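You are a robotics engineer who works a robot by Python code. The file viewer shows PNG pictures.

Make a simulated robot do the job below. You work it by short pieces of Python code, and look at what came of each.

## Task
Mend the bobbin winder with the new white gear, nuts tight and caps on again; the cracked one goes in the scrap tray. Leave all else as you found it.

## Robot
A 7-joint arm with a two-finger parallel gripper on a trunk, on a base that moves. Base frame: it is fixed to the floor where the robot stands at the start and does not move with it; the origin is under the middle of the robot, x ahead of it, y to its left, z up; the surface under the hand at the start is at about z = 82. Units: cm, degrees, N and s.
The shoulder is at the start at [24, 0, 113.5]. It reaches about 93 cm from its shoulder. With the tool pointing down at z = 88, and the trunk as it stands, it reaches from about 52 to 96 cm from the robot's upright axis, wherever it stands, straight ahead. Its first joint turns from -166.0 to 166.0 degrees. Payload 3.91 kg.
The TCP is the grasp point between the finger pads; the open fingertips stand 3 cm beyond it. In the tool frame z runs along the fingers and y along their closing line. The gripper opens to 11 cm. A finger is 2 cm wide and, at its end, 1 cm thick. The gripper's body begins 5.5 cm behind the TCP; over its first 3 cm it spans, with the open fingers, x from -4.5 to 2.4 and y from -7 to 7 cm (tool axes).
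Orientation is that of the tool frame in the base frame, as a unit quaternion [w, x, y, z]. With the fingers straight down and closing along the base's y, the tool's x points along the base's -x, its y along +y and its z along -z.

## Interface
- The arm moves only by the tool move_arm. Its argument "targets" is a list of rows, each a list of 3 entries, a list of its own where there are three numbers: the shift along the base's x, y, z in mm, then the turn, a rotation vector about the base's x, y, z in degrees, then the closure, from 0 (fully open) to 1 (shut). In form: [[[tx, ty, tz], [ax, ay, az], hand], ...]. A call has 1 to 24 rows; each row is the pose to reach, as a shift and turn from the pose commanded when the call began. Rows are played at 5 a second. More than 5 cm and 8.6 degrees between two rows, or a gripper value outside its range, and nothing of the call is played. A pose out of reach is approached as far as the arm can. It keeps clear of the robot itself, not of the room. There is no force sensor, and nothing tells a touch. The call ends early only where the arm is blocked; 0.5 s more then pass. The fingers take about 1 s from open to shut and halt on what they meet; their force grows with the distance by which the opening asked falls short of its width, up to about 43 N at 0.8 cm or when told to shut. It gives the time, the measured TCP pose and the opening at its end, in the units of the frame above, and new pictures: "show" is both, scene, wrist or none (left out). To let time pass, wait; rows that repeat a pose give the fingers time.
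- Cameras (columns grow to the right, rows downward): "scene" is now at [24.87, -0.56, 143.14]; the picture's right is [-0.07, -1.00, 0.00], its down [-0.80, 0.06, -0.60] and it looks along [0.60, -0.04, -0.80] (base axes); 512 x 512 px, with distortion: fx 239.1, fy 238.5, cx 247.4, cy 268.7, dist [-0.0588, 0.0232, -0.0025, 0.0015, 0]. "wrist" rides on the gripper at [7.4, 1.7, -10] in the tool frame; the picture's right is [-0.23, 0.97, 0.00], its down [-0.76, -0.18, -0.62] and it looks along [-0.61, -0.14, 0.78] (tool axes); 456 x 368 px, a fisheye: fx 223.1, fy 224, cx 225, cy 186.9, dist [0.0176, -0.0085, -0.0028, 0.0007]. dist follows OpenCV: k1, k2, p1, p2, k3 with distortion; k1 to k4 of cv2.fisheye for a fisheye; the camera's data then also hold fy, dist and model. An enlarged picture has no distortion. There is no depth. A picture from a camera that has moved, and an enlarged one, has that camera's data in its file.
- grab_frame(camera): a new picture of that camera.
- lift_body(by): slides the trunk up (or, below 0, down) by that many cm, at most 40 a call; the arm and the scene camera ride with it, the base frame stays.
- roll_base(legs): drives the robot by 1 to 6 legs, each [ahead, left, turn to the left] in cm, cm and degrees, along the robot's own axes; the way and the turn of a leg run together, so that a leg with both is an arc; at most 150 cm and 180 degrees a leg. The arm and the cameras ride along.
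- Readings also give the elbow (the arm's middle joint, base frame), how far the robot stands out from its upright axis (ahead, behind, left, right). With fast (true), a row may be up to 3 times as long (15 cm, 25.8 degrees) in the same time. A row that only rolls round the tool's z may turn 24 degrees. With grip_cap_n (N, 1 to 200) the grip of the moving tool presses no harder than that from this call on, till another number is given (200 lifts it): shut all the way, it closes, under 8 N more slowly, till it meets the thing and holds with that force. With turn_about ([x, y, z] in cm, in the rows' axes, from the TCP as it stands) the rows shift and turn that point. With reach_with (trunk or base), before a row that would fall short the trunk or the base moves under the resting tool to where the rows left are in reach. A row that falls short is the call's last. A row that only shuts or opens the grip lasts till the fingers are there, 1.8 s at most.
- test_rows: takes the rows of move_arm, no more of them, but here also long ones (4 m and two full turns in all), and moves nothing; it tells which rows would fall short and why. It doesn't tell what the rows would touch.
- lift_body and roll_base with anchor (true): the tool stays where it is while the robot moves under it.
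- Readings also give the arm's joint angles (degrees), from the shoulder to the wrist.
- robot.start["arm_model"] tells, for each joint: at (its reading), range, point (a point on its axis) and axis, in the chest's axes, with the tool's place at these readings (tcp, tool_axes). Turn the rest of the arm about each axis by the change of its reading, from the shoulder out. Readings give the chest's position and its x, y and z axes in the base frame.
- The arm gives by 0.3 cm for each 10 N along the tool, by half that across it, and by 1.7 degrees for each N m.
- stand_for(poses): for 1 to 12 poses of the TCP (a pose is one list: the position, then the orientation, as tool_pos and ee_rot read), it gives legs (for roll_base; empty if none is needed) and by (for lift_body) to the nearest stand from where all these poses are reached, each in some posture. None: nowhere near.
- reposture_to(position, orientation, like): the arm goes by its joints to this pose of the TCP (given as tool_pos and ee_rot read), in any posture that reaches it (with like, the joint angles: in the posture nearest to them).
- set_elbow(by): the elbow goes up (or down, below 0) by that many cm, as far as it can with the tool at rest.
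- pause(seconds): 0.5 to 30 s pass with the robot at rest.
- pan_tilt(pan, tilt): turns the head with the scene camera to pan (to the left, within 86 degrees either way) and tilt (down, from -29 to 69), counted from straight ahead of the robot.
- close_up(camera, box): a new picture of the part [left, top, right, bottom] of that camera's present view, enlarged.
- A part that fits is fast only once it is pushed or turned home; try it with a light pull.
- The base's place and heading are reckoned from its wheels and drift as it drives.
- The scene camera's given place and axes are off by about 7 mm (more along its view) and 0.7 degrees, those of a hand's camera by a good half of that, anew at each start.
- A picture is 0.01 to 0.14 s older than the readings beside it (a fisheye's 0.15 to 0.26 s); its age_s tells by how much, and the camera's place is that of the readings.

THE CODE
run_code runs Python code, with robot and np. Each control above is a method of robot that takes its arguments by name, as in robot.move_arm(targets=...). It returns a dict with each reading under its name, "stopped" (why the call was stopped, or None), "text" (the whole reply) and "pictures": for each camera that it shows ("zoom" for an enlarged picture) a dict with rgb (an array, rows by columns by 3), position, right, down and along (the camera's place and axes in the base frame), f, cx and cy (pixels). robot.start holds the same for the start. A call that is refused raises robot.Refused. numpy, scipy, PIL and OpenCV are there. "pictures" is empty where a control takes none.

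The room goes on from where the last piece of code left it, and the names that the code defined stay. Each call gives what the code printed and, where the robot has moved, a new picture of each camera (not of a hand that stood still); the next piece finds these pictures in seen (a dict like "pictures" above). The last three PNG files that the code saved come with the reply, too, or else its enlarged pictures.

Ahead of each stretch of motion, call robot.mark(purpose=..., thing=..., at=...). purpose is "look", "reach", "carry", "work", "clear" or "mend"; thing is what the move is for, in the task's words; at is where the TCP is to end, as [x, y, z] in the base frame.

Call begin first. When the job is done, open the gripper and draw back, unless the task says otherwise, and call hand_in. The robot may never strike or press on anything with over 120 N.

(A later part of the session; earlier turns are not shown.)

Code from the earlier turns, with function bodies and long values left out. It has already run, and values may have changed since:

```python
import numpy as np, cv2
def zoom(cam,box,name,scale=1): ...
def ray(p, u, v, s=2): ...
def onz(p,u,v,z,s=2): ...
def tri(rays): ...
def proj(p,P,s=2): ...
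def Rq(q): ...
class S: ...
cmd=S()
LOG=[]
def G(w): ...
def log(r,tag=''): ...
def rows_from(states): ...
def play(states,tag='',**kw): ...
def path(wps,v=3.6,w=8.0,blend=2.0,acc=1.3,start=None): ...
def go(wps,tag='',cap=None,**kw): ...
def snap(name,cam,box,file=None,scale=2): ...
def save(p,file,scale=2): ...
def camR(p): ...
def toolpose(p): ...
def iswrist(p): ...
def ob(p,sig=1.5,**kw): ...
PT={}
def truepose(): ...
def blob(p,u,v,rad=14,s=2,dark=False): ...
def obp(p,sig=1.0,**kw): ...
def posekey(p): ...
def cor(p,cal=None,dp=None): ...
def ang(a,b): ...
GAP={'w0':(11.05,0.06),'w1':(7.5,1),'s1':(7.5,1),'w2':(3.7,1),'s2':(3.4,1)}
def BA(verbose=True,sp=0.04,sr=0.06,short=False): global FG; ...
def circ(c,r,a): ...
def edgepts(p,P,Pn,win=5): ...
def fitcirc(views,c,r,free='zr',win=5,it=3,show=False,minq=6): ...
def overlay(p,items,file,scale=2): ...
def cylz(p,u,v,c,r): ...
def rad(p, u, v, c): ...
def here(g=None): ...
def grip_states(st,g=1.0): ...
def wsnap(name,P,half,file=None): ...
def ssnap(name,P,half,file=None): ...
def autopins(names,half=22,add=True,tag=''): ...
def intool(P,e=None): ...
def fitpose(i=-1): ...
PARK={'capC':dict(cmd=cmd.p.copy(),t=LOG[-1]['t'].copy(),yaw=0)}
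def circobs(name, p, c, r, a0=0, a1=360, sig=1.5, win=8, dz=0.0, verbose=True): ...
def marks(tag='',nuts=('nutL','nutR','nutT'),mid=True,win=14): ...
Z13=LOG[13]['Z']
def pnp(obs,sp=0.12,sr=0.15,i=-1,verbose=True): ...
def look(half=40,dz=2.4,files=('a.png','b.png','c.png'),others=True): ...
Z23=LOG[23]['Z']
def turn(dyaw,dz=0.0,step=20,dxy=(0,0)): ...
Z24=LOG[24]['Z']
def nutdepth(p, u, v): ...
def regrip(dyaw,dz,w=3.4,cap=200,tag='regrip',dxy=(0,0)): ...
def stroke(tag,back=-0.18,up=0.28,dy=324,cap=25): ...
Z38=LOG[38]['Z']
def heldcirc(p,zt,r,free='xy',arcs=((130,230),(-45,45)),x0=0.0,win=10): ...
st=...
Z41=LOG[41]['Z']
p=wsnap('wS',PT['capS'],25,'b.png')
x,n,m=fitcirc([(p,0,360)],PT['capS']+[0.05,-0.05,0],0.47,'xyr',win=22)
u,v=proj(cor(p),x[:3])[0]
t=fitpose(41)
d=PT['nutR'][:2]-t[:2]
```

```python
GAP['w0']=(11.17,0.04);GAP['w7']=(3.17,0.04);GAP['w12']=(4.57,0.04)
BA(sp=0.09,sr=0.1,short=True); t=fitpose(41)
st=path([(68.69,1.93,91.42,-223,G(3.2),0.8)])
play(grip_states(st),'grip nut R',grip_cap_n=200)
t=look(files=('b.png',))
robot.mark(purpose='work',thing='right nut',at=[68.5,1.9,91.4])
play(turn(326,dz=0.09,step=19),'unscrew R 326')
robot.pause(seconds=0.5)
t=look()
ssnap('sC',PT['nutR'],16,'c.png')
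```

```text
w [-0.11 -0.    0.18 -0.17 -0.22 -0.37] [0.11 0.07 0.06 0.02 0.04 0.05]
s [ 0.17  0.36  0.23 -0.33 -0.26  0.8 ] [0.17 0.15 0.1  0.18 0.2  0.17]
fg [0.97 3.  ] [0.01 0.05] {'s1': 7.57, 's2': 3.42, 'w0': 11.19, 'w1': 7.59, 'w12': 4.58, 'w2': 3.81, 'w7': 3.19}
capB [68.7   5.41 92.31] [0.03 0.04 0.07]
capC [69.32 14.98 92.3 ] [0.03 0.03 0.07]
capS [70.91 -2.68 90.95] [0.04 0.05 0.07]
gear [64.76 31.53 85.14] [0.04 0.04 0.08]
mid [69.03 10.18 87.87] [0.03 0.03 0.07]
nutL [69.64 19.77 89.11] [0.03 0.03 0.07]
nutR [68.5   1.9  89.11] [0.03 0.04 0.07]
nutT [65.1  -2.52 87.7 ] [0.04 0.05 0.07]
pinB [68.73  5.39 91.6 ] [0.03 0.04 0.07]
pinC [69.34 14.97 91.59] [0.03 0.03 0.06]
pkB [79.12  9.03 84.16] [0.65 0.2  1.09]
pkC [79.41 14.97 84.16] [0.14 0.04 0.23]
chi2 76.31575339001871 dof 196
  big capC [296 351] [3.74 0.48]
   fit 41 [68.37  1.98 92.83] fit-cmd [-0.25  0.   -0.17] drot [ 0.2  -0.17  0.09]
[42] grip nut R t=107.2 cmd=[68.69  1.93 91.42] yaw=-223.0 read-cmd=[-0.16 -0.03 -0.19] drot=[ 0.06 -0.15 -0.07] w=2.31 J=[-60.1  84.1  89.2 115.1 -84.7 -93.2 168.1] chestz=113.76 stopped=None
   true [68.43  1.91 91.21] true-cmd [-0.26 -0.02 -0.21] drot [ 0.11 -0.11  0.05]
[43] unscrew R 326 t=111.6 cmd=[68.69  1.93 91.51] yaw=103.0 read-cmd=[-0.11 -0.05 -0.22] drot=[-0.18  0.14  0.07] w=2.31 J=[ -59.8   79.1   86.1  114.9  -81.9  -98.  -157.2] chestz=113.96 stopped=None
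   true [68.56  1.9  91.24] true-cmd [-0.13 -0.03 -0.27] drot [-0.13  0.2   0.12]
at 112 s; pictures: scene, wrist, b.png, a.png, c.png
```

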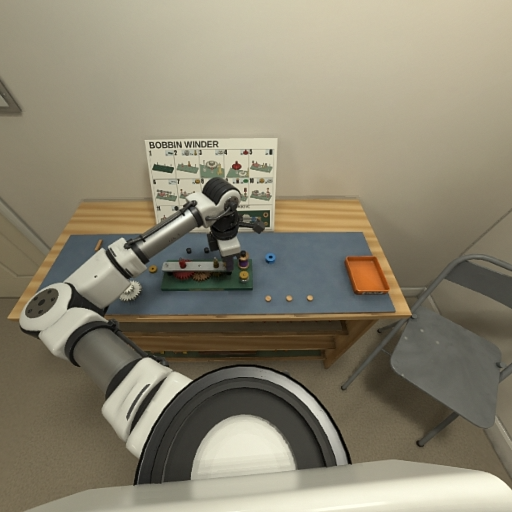

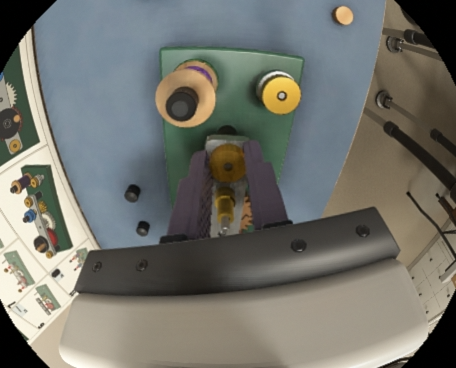

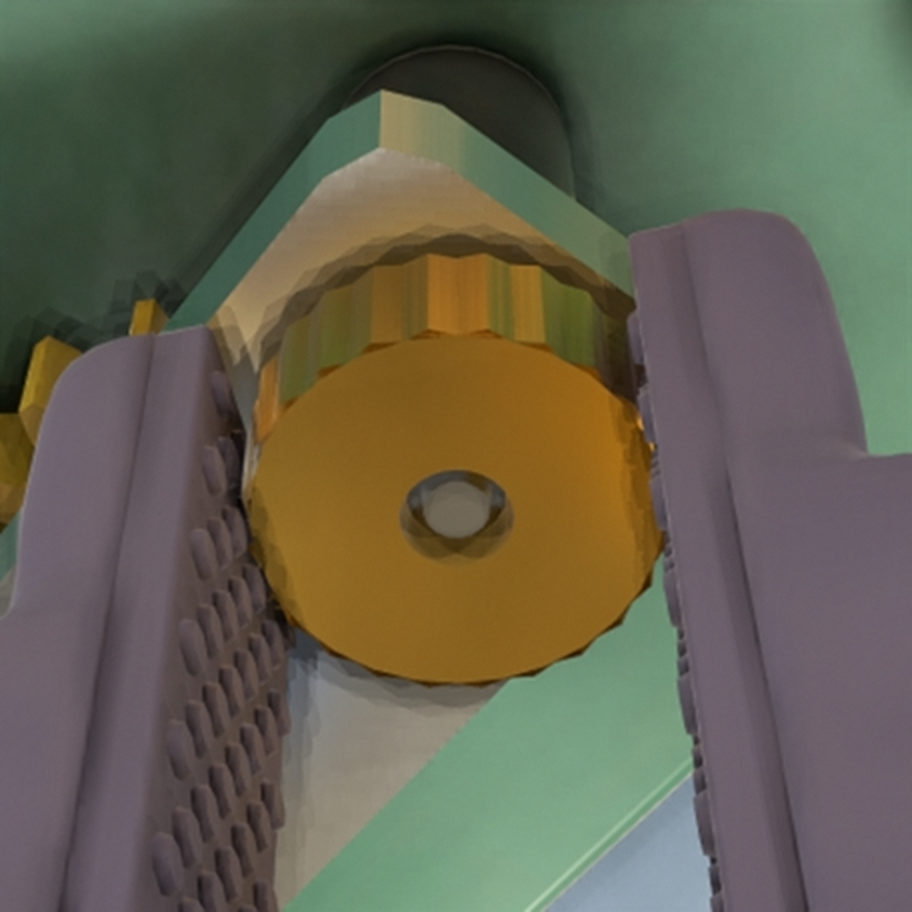

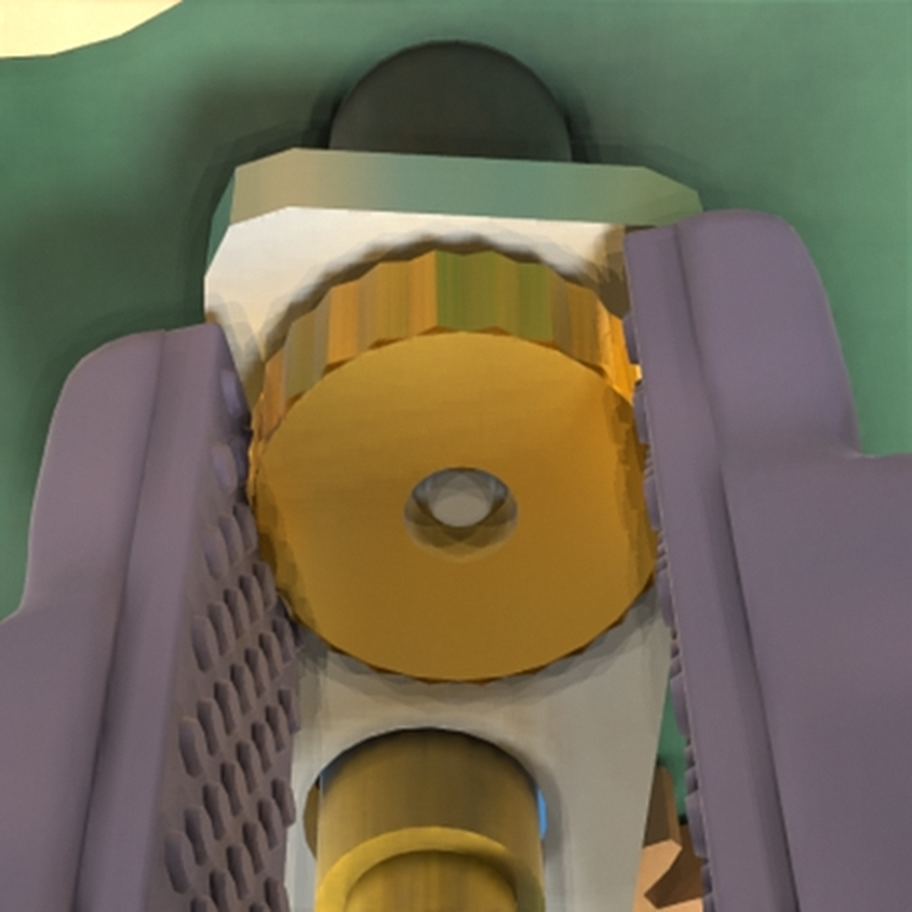

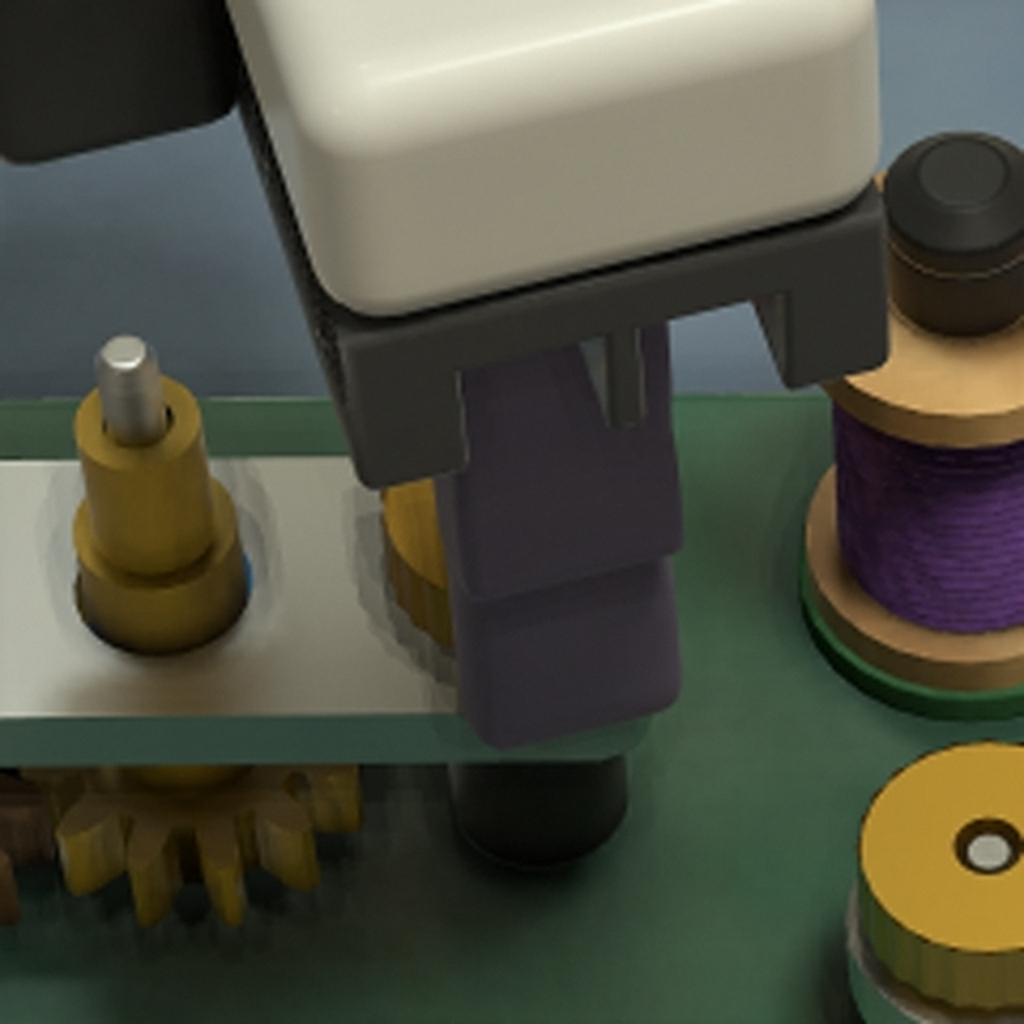

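```python
def hop(y1,z1,xy,w=3.25,cap=25,lift=1.4,away=(-0.02,-0.3),tag='regrip'):
    """open, rise over the nut while the wrist rolls to y1, come down to z1 and grip"""
    play([here(G(w))],'open')
    y0=cmd.yaw; x0,yy0,z0=cmd.p; D=y1-y0
    n=int(np.ceil(abs(D)/24.0))+2
    wg=np.ones(n); wg[0]=0.3;wg[1]=0.75;wg[-2]=0.7;wg[-1]=0.25; s=np.cumsum(wg)/wg.sum()
    zt=max(z0,z1)+lift; st=[]
    for i,a in enumerate(s):
        z=z0+(zt-z0)*min(1,[0.4,0.85,1][min(i,2)])
        k=0 if i<2 else (0.5 if i==2 else 1)
        if i==n-2: k=0.5
        if i==n-1: k=0
        bx,by=(x0,yy0) if i<3 else xy
        st.append((bx+k*away[0],by+k*away[1],z,y0+D*a,G(w)))
    st+=[(xy[0],xy[1],z1+0.6*(zt-z1),y1,G(w)),(xy[0],xy[1],z1+0.15*(zt-z1),y1,G(w)),(xy[0],xy[1],z1,y1,G(w))]
    play(st,'hop',fast=True)
    return play([here(1.0)],tag,grip_cap_n=cap)
robot.mark(purpose='work',thing='right nut',at=[68.5,1.9,91.5])
hop(-223,91.58,(68.69,1.93))
t=look(files=('b.png',))
play(turn(333,dz=0.09,step=21),'unscrew R 659')
robot.pause(seconds=0.5)
t=look()
```

```text
[44] open t=112.8 cmd=[68.69  1.93 91.51] yaw=103.0 read-cmd=[-0.14  0.02  0.03] drot=[-0.27  0.21  0.24] w=3.21 J=[ -59.7   79.2   86.   114.8  -82.   -98.1 -157.3] chestz=113.97 stopped=None
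[45] hop t=116.9 cmd=[68.69  1.93 91.58] yaw=-223.0 read-cmd=[-0.26 -0.05  0.08] drot=[-0.3  -0.13  0.08] w=3.21 J=[-60.2  87.1  90.3 115.3 -87.3 -90.7 167.8] chestz=113.59 stopped=None
[46] regrip t=118.1 cmd=[68.69  1.93 91.58] yaw=-223.0 read-cmd=[-0.08  0.01  0.03] drot=[-0.15 -0.06  0.08] w=2.34 J=[-60.2  87.2  90.3 115.2 -87.2 -90.7 167.9] chestz=113.59 stopped=None
   true [68.48  1.79 91.5 ] true-cmd [-0.21 -0.14 -0.08] drot [-0.03 -0.1   0.18]
[47] unscrew R 659 t=122.0 cmd=[68.69  1.93 91.67] yaw=110.0 read-cmd=[-0.26  0.02  0.05] drot=[-0.09  0.07  0.2 ] w=2.34 J=[ -59.7   77.7   84.6  114.9  -81.2  -99.9 -164. ] chestz=113.95 stopped=None
   true [68.49  2.   91.66] true-cmd [-0.2   0.07 -0.01] drot [-0.27  0.11  0.12]
at 123 s; pictures: scene, wrist, b.png, a.png
```

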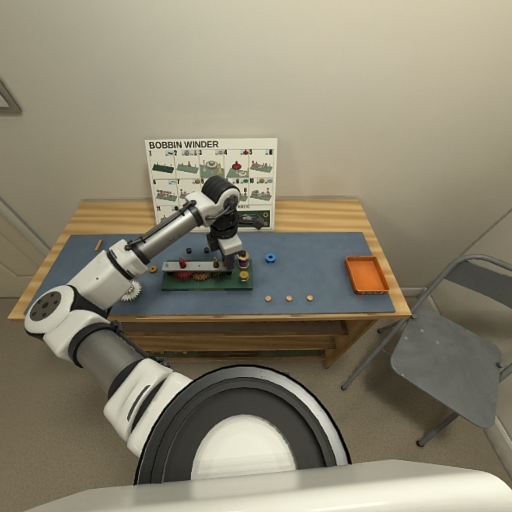

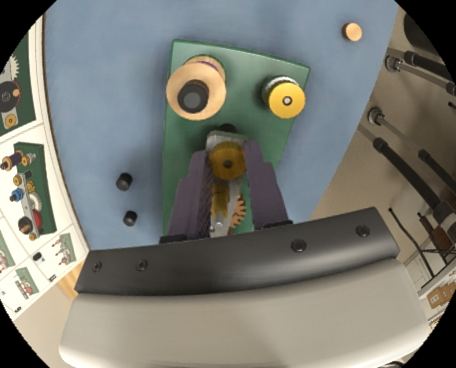

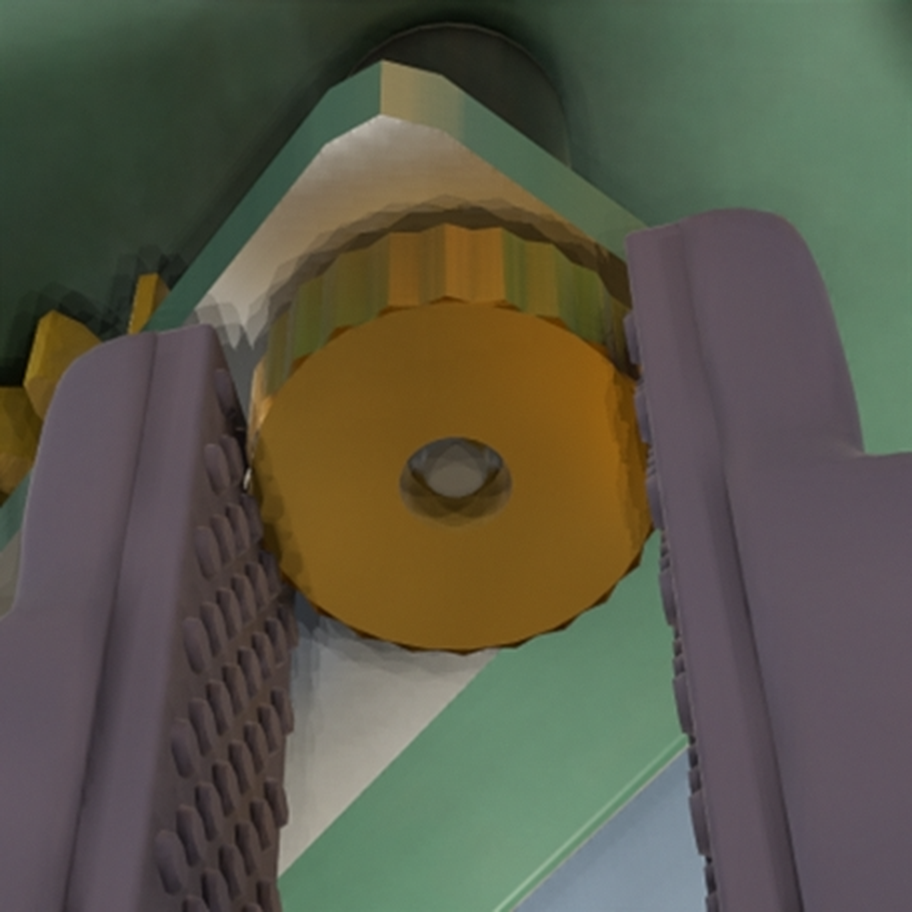

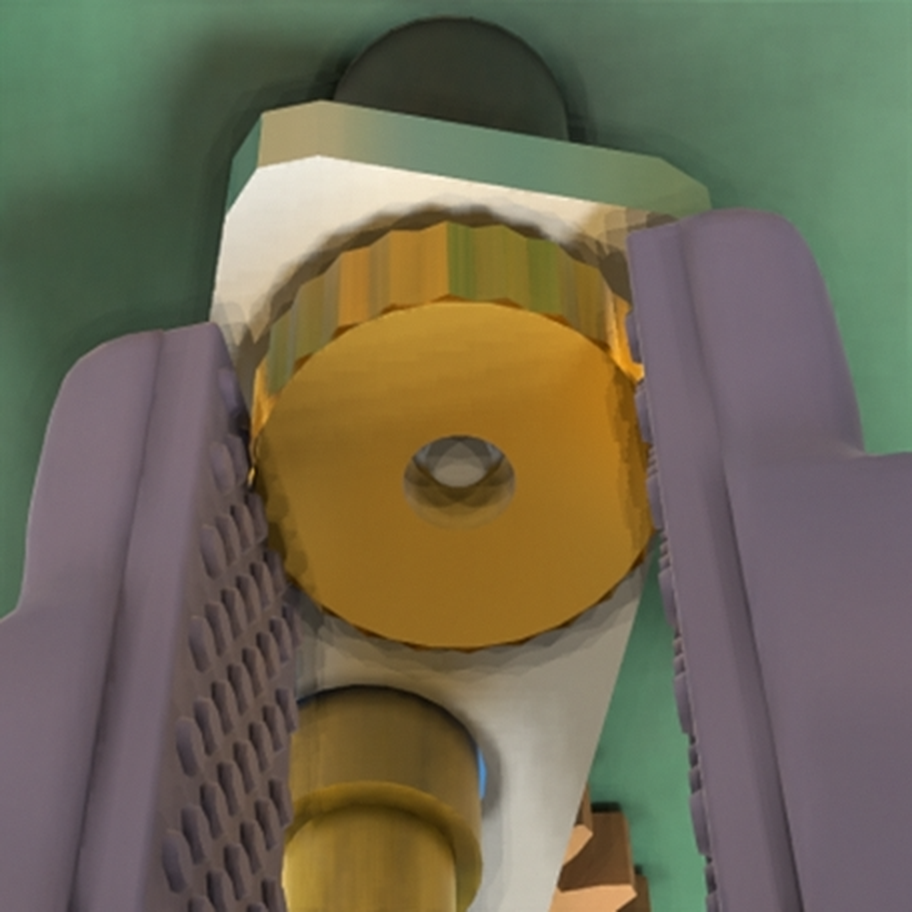

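```python
hop(-223,91.60,(68.68,1.95))
play(turn(333,dz=0.09,step=21),'unscrew R 992')
t=look(files=('b.png',))
hop(-223,91.69,(68.68,1.95))
play(turn(333,dz=0.26,step=21),'unscrew R 1325')
robot.pause(seconds=0.5)
t=look()
```

```text
[48] open t=123.3 cmd=[68.69  1.93 91.67] yaw=110.0 read-cmd=[-0.08  0.07  0.04] drot=[-0.09  0.07  0.2 ] w=3.23 J=[ -59.7   77.7   84.6  114.7  -81.2  -99.9 -163.8] chestz=113.95 stopped=None
[49] hop t=127.4 cmd=[68.68  1.95 91.6 ] yaw=-223.0 read-cmd=[-0.27 -0.06  0.06] drot=[ 0.28 -0.23  0.08] w=3.23 J=[-60.2  85.4  90.4 115.3 -85.4 -91.7 167.9] chestz=114.29 stopped=None
[50] regrip t=128.4 cmd=[68.68  1.95 91.6 ] yaw=-223.0 read-cmd=[-0.24 -0.02  0.06] drot=[ 0.24 -0.34  0.08] w=2.22 J=[-60.2  85.4  90.4 115.3 -85.4 -91.7 167.9] chestz=114.29 stopped=None
[51] unscrew R 992 t=132.4 cmd=[68.68  1.95 91.69] yaw=110.0 read-cmd=[-0.22  0.01 -0.05] drot=[ 0.29  0.22 -0.05] w=2.21 J=[ -59.4   76.    83.8  114.9  -79.7 -101.7 -163.7] chestz=114.01 stopped=None
   true [68.42  1.99 91.63] true-cmd [-0.26  0.04 -0.06] drot [0.25 0.19 0.07]
[52] open t=133.1 cmd=[68.68  1.95 91.69] yaw=110.0 read-cmd=[-0.01 -0.17 -0.07] drot=[0.29 0.22 0.11] w=3.22 J=[ -59.2   76.    83.7  114.7  -79.7 -101.7 -163.9] chestz=114.01 stopped=None
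[53] hop t=137.2 cmd=[68.68  1.95 91.69] yaw=-223.0 read-cmd=[-0.16 -0.01  0.19] drot=[0.3  0.13 0.18] w=3.22 J=[-59.9  86.8  90.7 114.9 -86.7 -91.  167.8] chestz=114.05 stopped=None
[54] regrip t=138.3 cmd=[68.68  1.95 91.69] yaw=-223.0 read-cmd=[-0.18 -0.02  0.14] drot=[0.3  0.13 0.18] w=2.34 J=[-59.9  86.7  90.7 114.9 -86.6 -91.  167.8] chestz=114.05 stopped=None
[55] unscrew R 1325 t=142.3 cmd=[68.68  1.95 91.95] yaw=110.0 read-cmd=[-0.2  -0.03 -0.03] drot=[0.07 0.09 0.36] w=2.34 J=[ -59.5   78.7   84.9  115.   -81.9  -99.6 -164.6] chestz=113.86 stopped=None
   true [68.58  1.88 91.81] true-cmd [-0.1  -0.07 -0.14] drot [0.21 0.19 0.17]
at 143 s; pictures: scene, wrist, b.png, a.png
```

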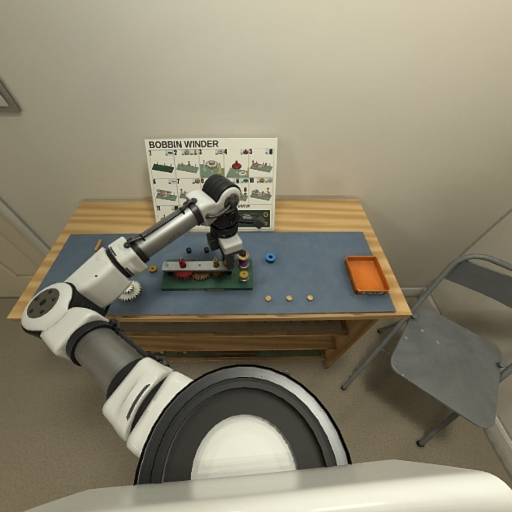

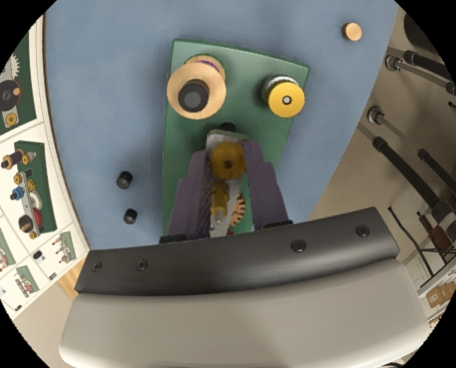

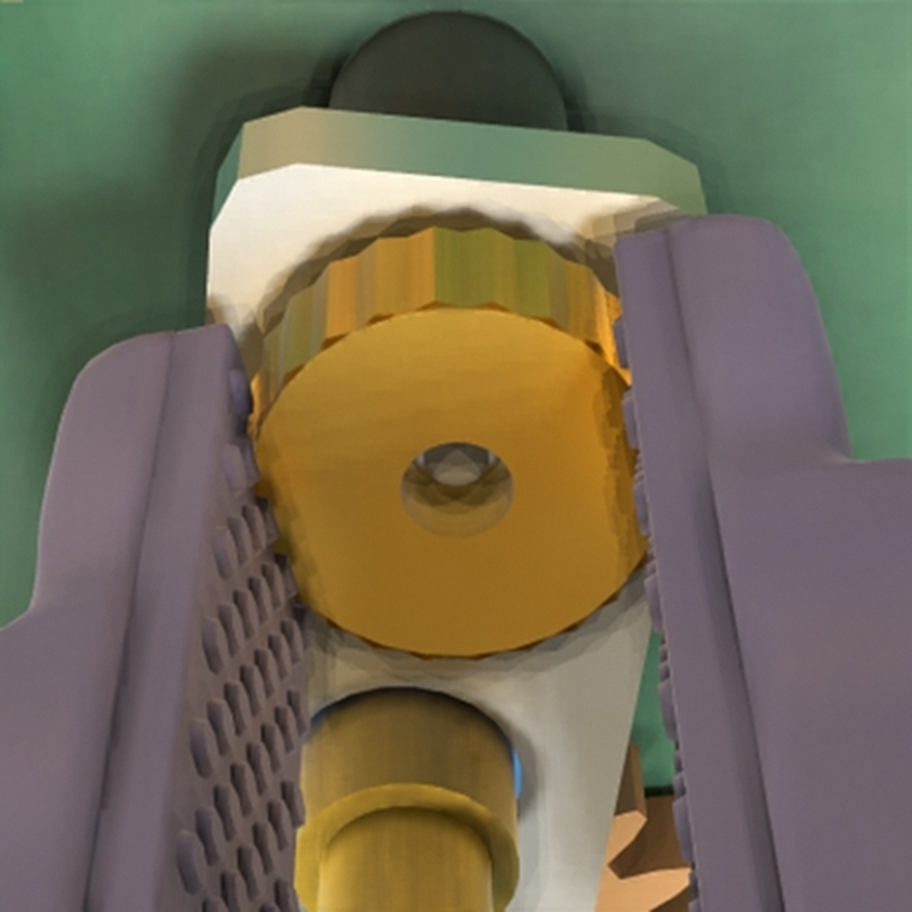

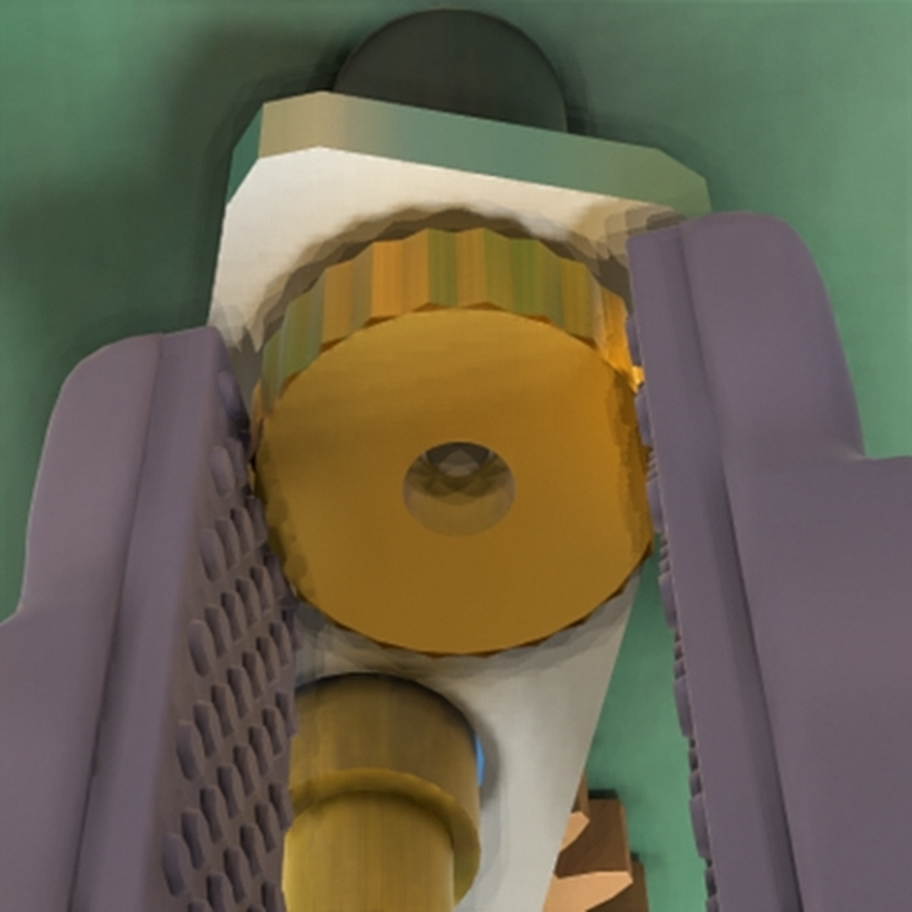

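```python
hop(-223,91.78,(68.68,1.95))
play(turn(159,dz=0.25,step=21),'unscrew R 1484')
robot.pause(seconds=0.5)
t=look()
```

```text
[56] open t=143.8 cmd=[68.68  1.95 91.95] yaw=110.0 read-cmd=[-0.07  0.01 -0.01] drot=[0.07 0.09 0.36] w=3.26 J=[ -59.5   78.8   84.8  114.9  -82.   -99.6 -164.5] chestz=113.86 stopped=None
[57] hop t=147.9 cmd=[68.68  1.95 91.78] yaw=-223.0 read-cmd=[-0.11 -0.03 -0.01] drot=[ 0.21 -0.08  0.18] w=3.26 J=[-60.   86.5  90.3 115.  -86.5 -91.3 167.8] chestz=113.92 stopped=None
[58] regrip t=149.1 cmd=[68.68  1.95 91.78] yaw=-223.0 read-cmd=[-0.14 -0.06 -0.02] drot=[ 0.11 -0.04  0.18] w=2.3 J=[-60.   86.4  90.3 115.1 -86.5 -91.4 167.8] chestz=113.92 stopped=None
[59] unscrew R 1484 t=151.5 cmd=[68.68  1.95 92.03] yaw=-64.0 read-cmd=[-0.12  0.01  0.  ] drot=[-0.12 -0.19 -0.11] w=2.2 J=[-60.   81.3  87.  115.1 -83.3 -96.3   9.6] chestz=114.13 stopped=None
   true [68.65  1.92 91.98] true-cmd [-0.03 -0.03 -0.05] drot [-0.06 -0.12 -0.01]
at 152 s; pictures: scene, wrist, a.png
```

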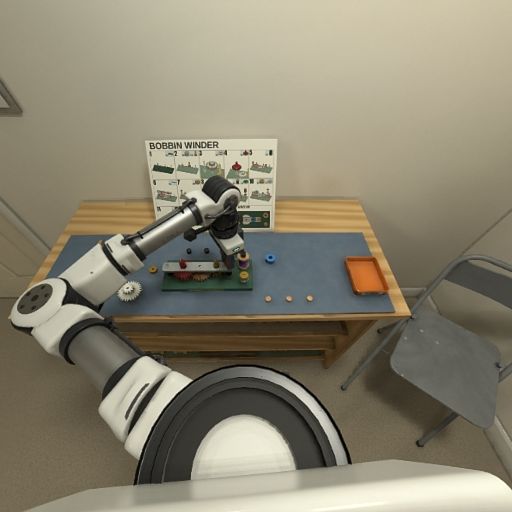

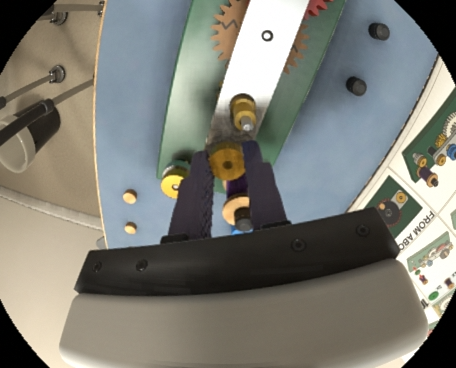

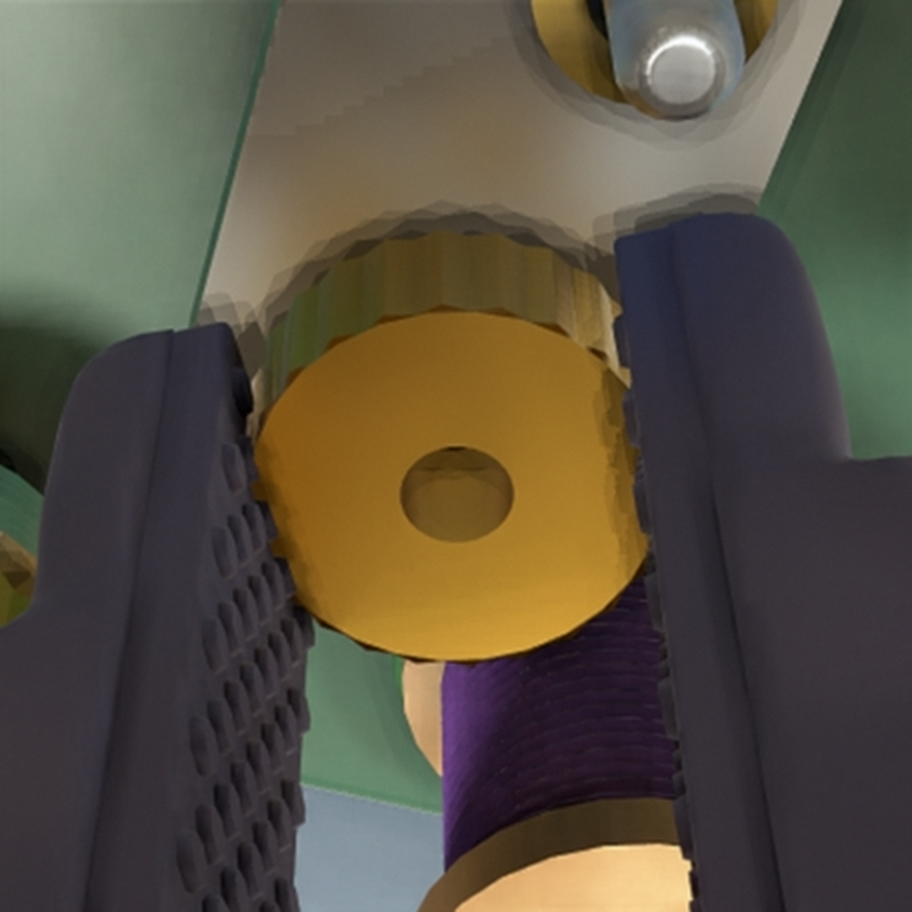

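```python
robot.mark(purpose='carry',thing='right nut',at=[66,-12,86])
e=go([(68.66,1.95,93.6,-64,1,0.4)],'lift nut R')
t=look(files=('b.png',))
x=heldcirc(LOG[-1]['Z']['wC'],2.15,0.34,'xyr',arcs=((0,360),))
st=path([(68.66,1.95,96,-64,1,2),(66.2,-12,96,-85,1),(66.2,-12,87,-85,1,2.5),(66.2,-12,86.1,-85,1,0.5)],blend=2)
play(st,'nut R on mat')
t=look(); ssnap('sC',t-[0,0,2.5],16,'c.png')
```

```text
[60] lift nut R t=153.4 cmd=[68.66  1.95 93.6 ] yaw=-64.0 read-cmd=[-0.14 -0.04 -0.06] drot=[-0.12 -0.19 -0.11] w=2.2 J=[-59.8  82.2  85.1 115.2 -84.9 -97.6   9.3] chestz=114.14 stopped=None
   true [68.59  1.86 93.53] true-cmd [-0.07 -0.09 -0.07] drot [-0.05 -0.14 -0.06]
   held [68.6   1.83 91.38  0.34] tool [-0.03 -0.01  2.15] 90 0.0
[61] nut R on mat t=156.0 cmd=[ 66.2 -12.   86.1] yaw=-85.0 read-cmd=[-0.09  0.07  0.16] drot=[0.08 0.08 0.11] w=2.2 J=[-43.   78.9  93.8 115.8 -78.4 -91.5  12. ] chestz=113.7 stopped=None
   true [ 66.02 -12.01  86.16] true-cmd [-0.18 -0.01  0.06] drot [-0.05  0.01  0.  ]
at 156 s; pictures: scene, wrist, b.png, a.png, c.png
```

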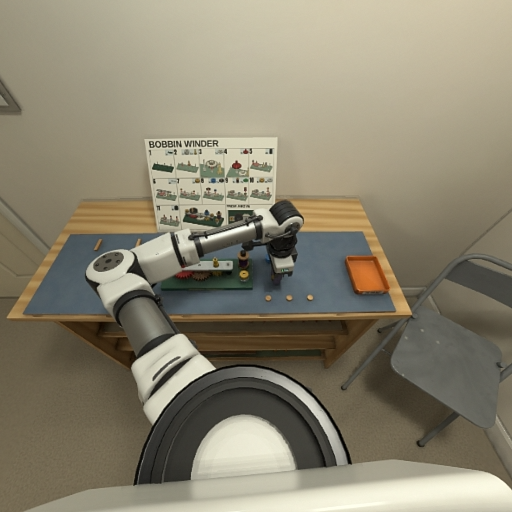

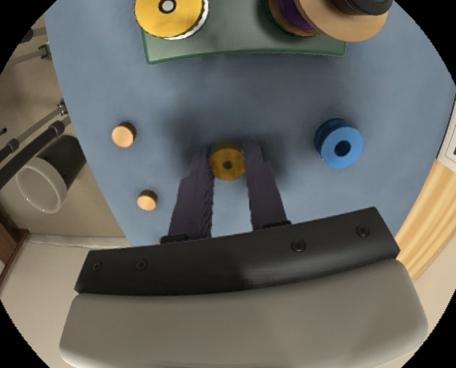

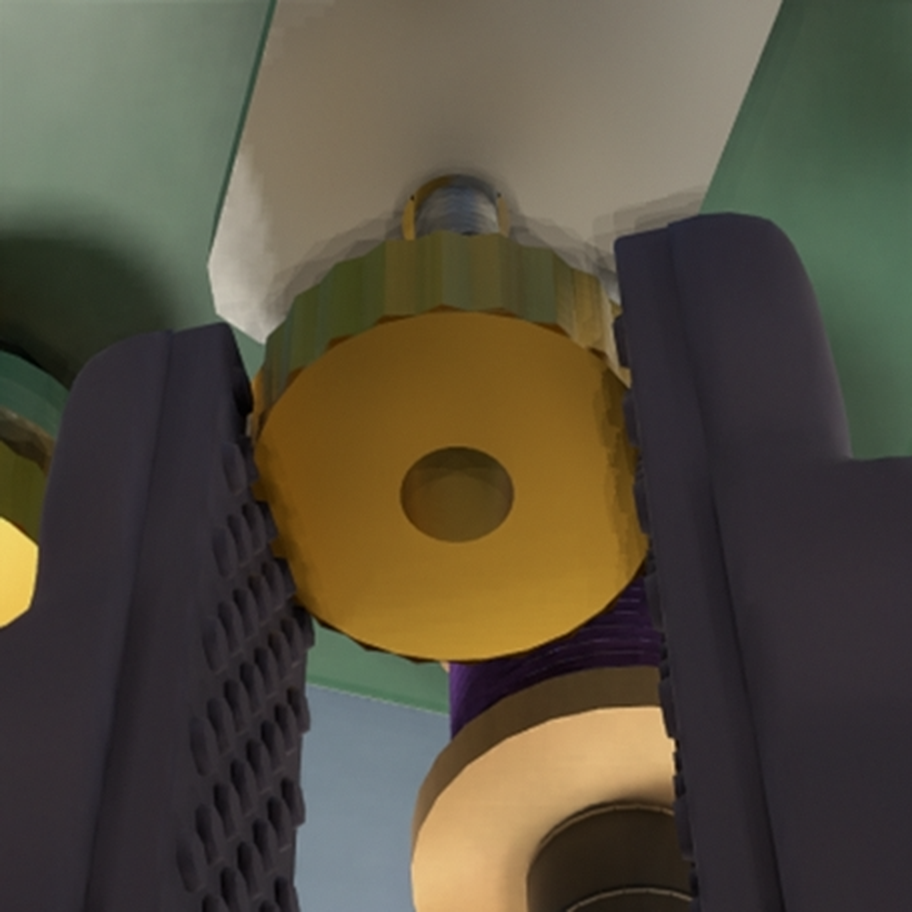

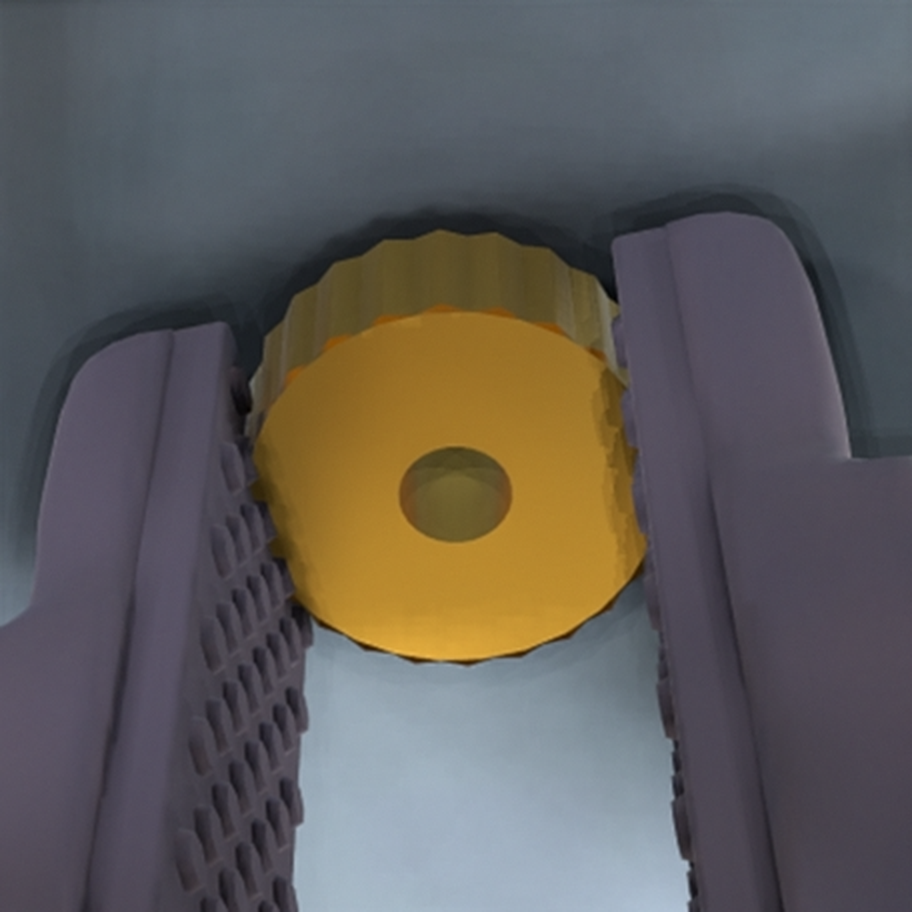

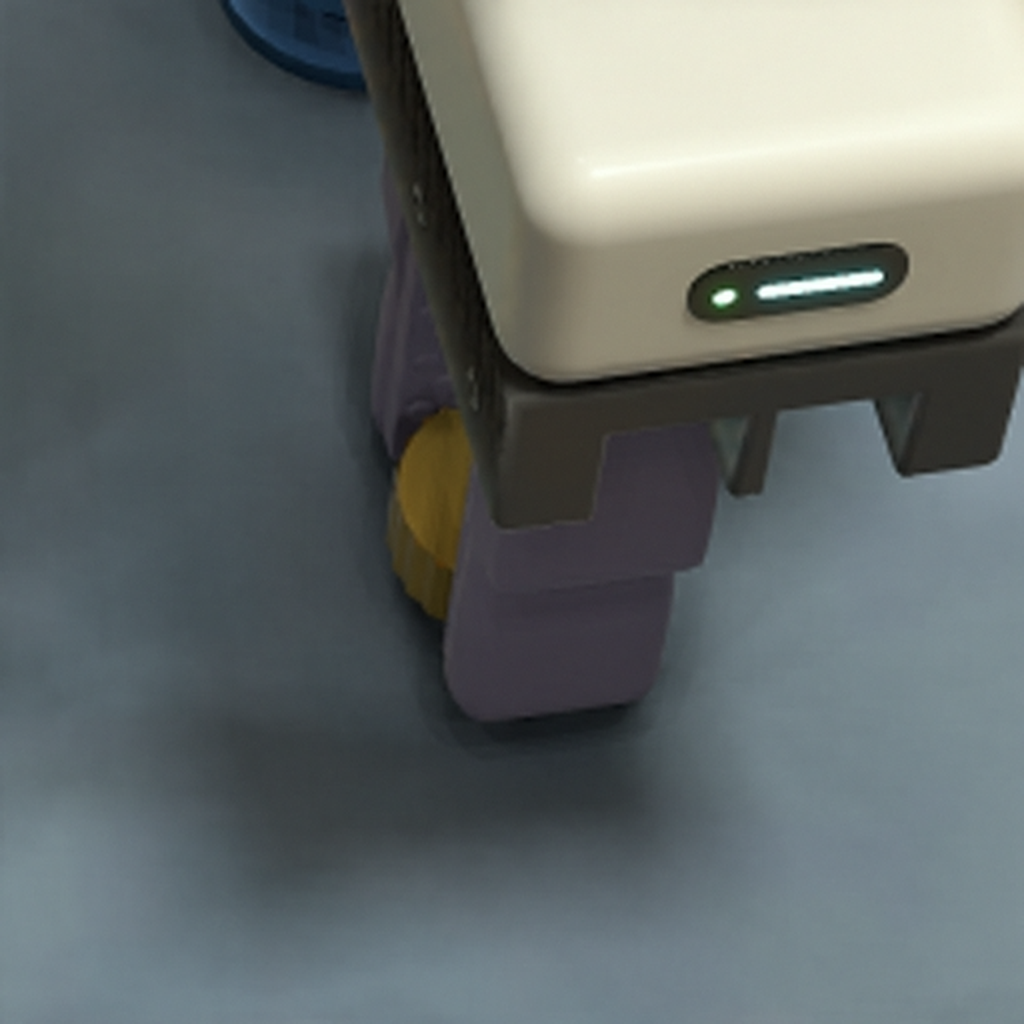

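```python
PARK['nutR']=dict(cmd=cmd.p.copy(),t=t.copy(),yaw=-85)
ax=PT['nutL'][:2]-PT['nutR'][:2]; HEAD=-np.degrees(np.arctan2(ax[0],ax[1])); BC=(PT['nutL']+PT['nutR'])/2; print(HEAD,BC,np.linalg.norm(ax))
robot.mark(purpose='clear',thing='right nut',at=[66,-12,90])
play([here(G(3.6))],'release')
robot.mark(purpose='reach',thing='bridge',at=[69.07,10.83,90.15])
YB=-90+HEAD
e=go([(66.2,-12,91,-85,G(3.6),2.5),(66.5,-10,97,-87,G(4.6)),(69.22,10.88,97,YB,G(4.6)),(69.22,10.88,90.5,YB,G(4.6),1.3)],'at bridge',blend=2)
robot.pause(seconds=0.5)
t,_=truepose()
p=wsnap('wC',[69.1,11.5,88],50,'a.png'); print(proj(cor(p),[PT['mid'],PT['pinC']]))
p=wsnap('wL',[69.5,17.3,90],50,'b.png'); print(proj(cor(p),[PT['nutL'],PT['pinC']]))
p=wsnap('wR',[68.7,5,90],30,'c.png'); print(proj(cor(p),[PT['nutR'],PT['pinB']]))
```

```text
-3.642451770237188 [69.07 10.83 89.11] 17.91446381306861
[62] release t=156.8 cmd=[ 66.2 -12.   86.1] yaw=-85.0 read-cmd=[-0.08  0.08  0.14] drot=[0.08 0.08 0.11] w=3.63 J=[-43.1  78.9  93.8 115.8 -78.4 -91.5  12. ] chestz=113.7 stopped=None
[63] at bridge t=160.5 cmd=[69.22 10.88 90.5 ] yaw=-93.6 read-cmd=[-0.09 -0.07 -0.29] drot=[-0.08 -0.08  0.08] w=4.61 J=[-69.2  80.1  87.9 111.2 -81.4 -95.4  52.1] chestz=113.89 stopped=None
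   true [69.03 10.6  90.24] true-cmd [-0.19 -0.28 -0.26] drot [ 0.07 -0.13  0.1 ]
[[495.58 611.43]
 [297.9  231.18]]
[[379.45  61.36]
 [577.42 968.32]]
[[519.01 627.13]
 [453.53 654.48]]
at 161 s; pictures: scene, wrist, a.png, b.png, c.png
```

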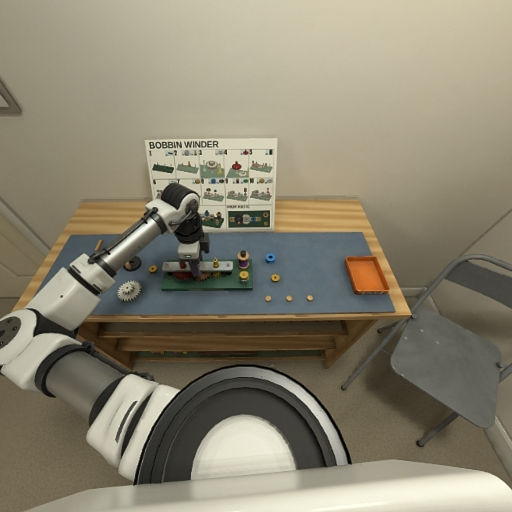

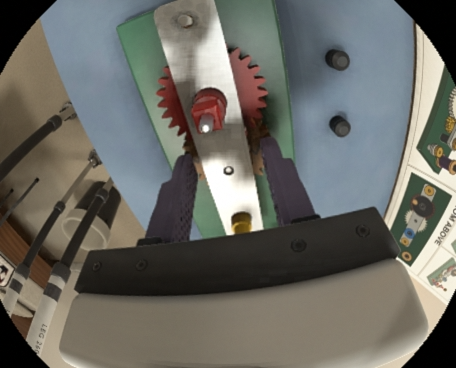

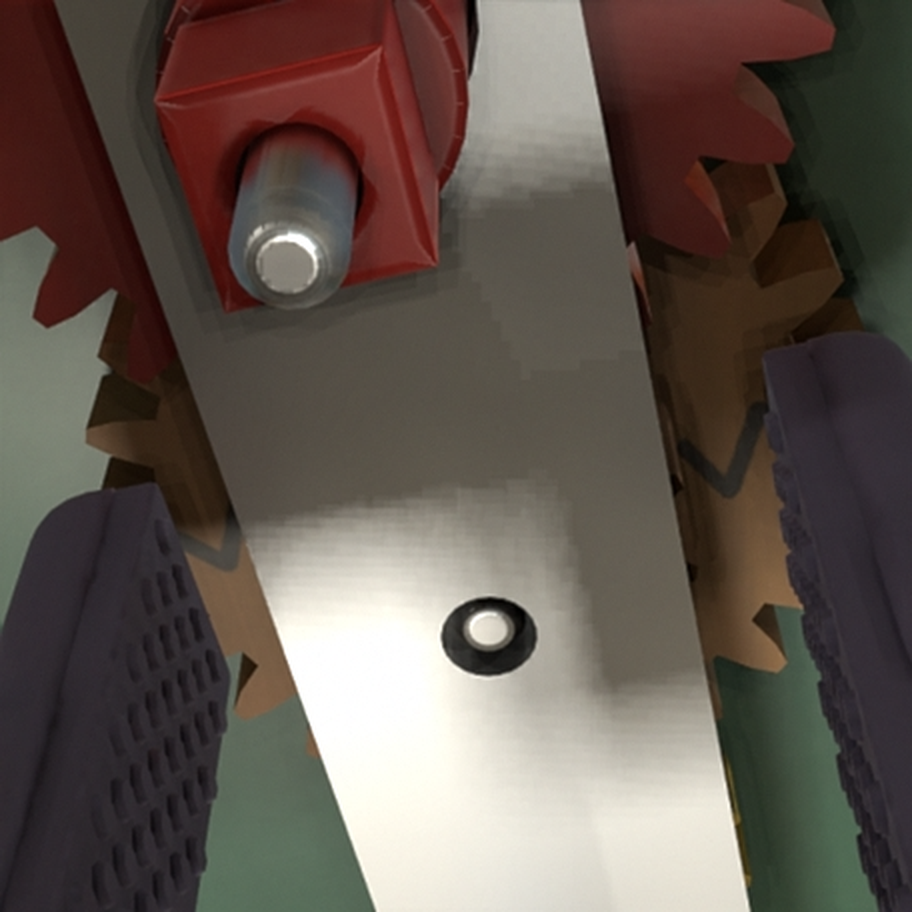

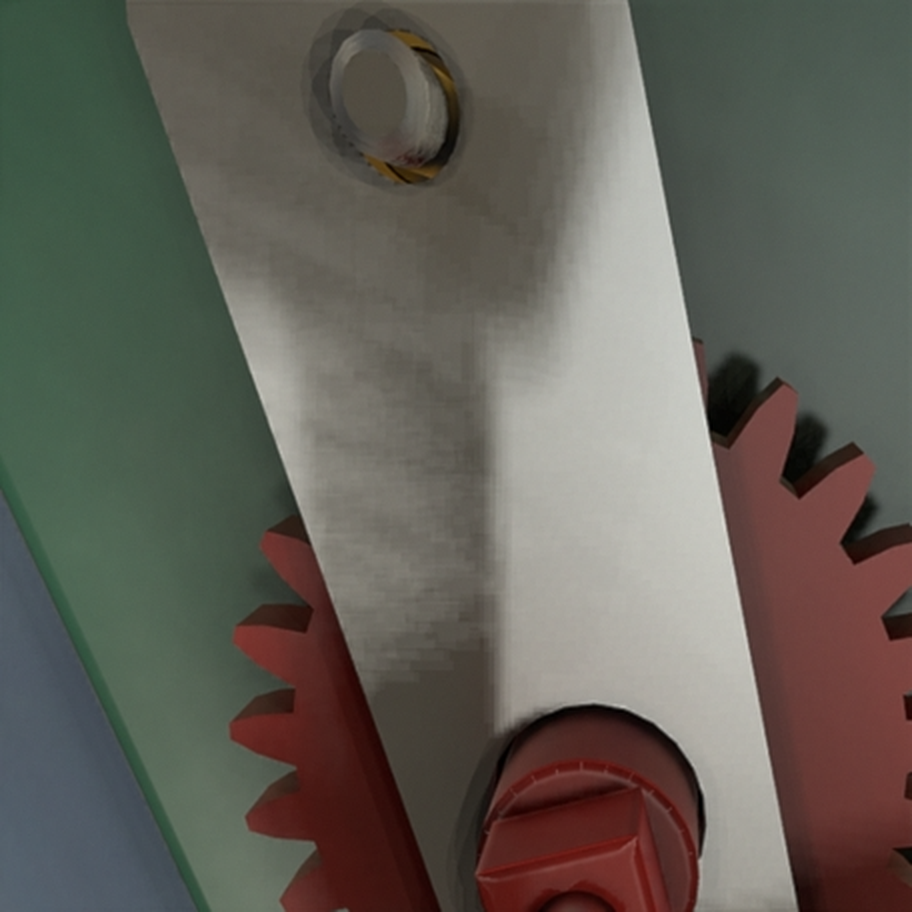

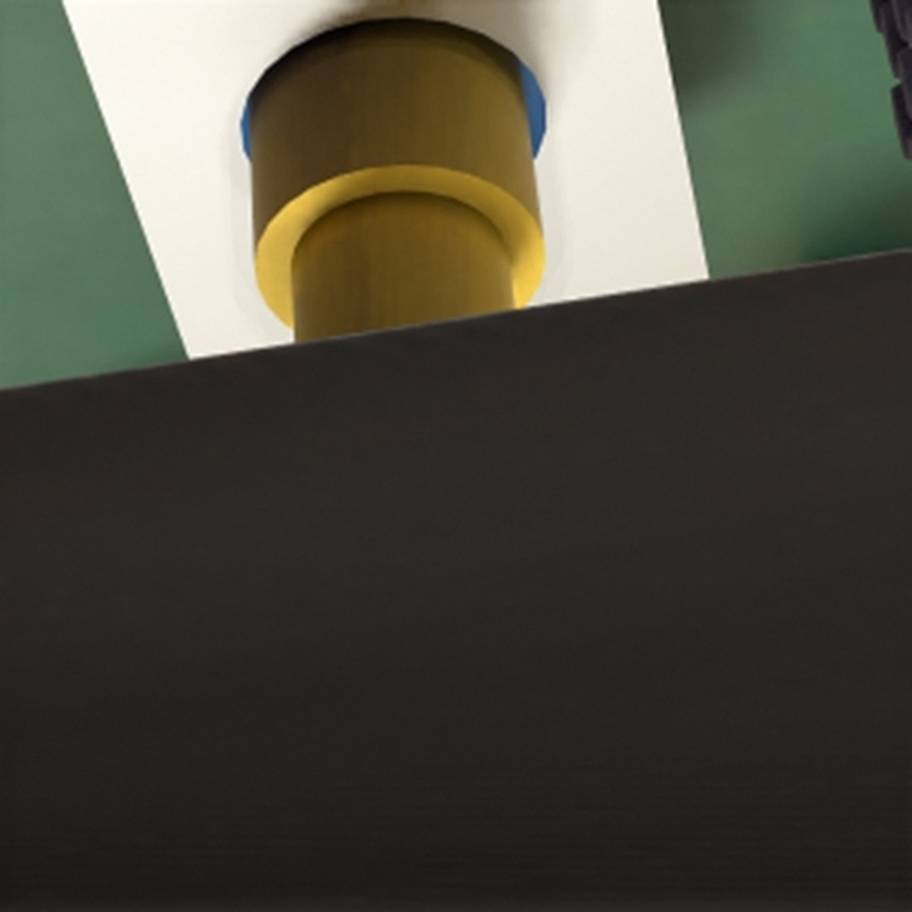

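```python
Z63=LOG[63]['Z']
ob(Z63['wC'],1.5,mid=(489,629),pinC=(288,263)); ob(Z63['wL'],2,nutL=(375,92))
BA(sp=0.09,sr=0.1,short=True); t=fitpose(63)
BT=PT['mid'][2]+0.1
for p,u,v in ((Z63['wC'],245,540),(Z63['wC'],377,910),(Z63['wL'],130,36),(Z63['wC'],651,380),(Z63['wC'],749,900),(Z63['wL'],630,5),(Z63['wR'],186,350),(Z63['wR'],708,275)):
    print(intool(onz(cor(p),u,v,BT)))
print(intool(PT['mid']),intool(PT['nutL']),intool(PT['nutR']))
print(fitcirc([(Z63['wC'],0,360),(Z38['wM'],0,360),(Z24['wM'],0,360),(Z23['wM'],0,360),(Z13['wM'],0,360)],[PT['mid'][0],PT['mid'][1],BT],0.37,'xyzr',win=4))
```

```text
w [-0.13 -0.01  0.18 -0.16 -0.22 -0.38] [0.09 0.07 0.06 0.02 0.04 0.05]
s [ 0.18  0.35  0.23 -0.32 -0.25  0.8 ] [0.17 0.15 0.1  0.18 0.2  0.17]
fg [0.97 3.  ] [0.01 0.05] {'s1': 7.57, 's2': 3.42, 'w0': 11.2, 'w1': 7.6, 'w12': 4.58, 'w2': 3.82, 'w7': 3.19}
capB [68.69  5.4  92.32] [0.03 0.03 0.07]
capC [69.32 14.97 92.31] [0.03 0.03 0.07]
capS [70.9  -2.68 90.96] [0.04 0.05 0.07]
gear [64.76 31.52 85.14] [0.04 0.04 0.08]
mid [69.02 10.18 87.88] [0.03 0.03 0.07]
nutL [69.63 19.77 89.12] [0.03 0.03 0.06]
nutR [68.49  1.89 89.12] [0.03 0.04 0.07]
nutT [65.1  -2.52 87.71] [0.03 0.05 0.07]
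pinB [68.72  5.38 91.6 ] [0.03 0.04 0.07]
pinC [69.33 14.97 91.6 ] [0.02 0.02 0.06]
pkB [79.07  9.03 84.25] [0.64 0.2  1.09]
pkC [79.4  14.97 84.17] [0.14 0.04 0.22]
chi2 79.53399989250197 dof 202
  big capC [296 351] [3.76 0.46]
   fit 63 [69.11 10.71 90.2 ] fit-cmd [-0.11 -0.17 -0.3 ] drot [ 0.09 -0.13  0.13]
[ 0.75 -1.67  2.21]
[-3.15 -1.66  2.21]
[ 9.82 -1.66  2.23]
[1.35 1.54 2.22]
[-3.8   1.54  2.21]
[9.21 1.57 2.23]
[-7.   -1.68  2.2 ]
[-7.05  1.52  2.21]
[-0.54 -0.06  2.31] [ 9.07 -0.04  1.09] [-8.84 -0.08  1.07]
(array([69.02, 10.19, 88.02,  0.37]), 446, 0.21)
at 161 s; pictures: none, as the robot has not moved
```

```python
st=[(cmd.p[0]-0.05,cmd.p[1]+0.03,cmd.p[2],cmd.yaw,G(4.0))]
play(grip_states(st),'grip bridge',grip_cap_n=200)
robot.pause(seconds=0.5)
t,_=truepose()
p=wsnap('wC',[69.1,11.5,88],50,'a.png'); print(proj(cor(p),[PT['mid'],PT['pinC']]))
p=wsnap('wL',[69.5,17.3,90],50,'b.png'); print(proj(cor(p),[PT['nutL'],PT['pinC']]))
```

```text
[64] grip bridge t=162.4 cmd=[69.17 10.91 90.5 ] yaw=-93.6 read-cmd=[-0.13 -0.04 -0.06] drot=[-0.08 -0.08  0.08] w=3.13 J=[-69.5  80.2  87.8 111.4 -81.5 -95.6  52.2] chestz=113.89 stopped=None
   true [68.93 10.77 90.46] true-cmd [-0.24 -0.14 -0.04] drot [-0.02 -0.07  0.13]
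[[491.28 610.46]
 [309.07 243.11]]
[[376.85  65.49]
 [569.52 964.36]]
at 163 s; pictures: scene, wrist, a.png, b.png
```

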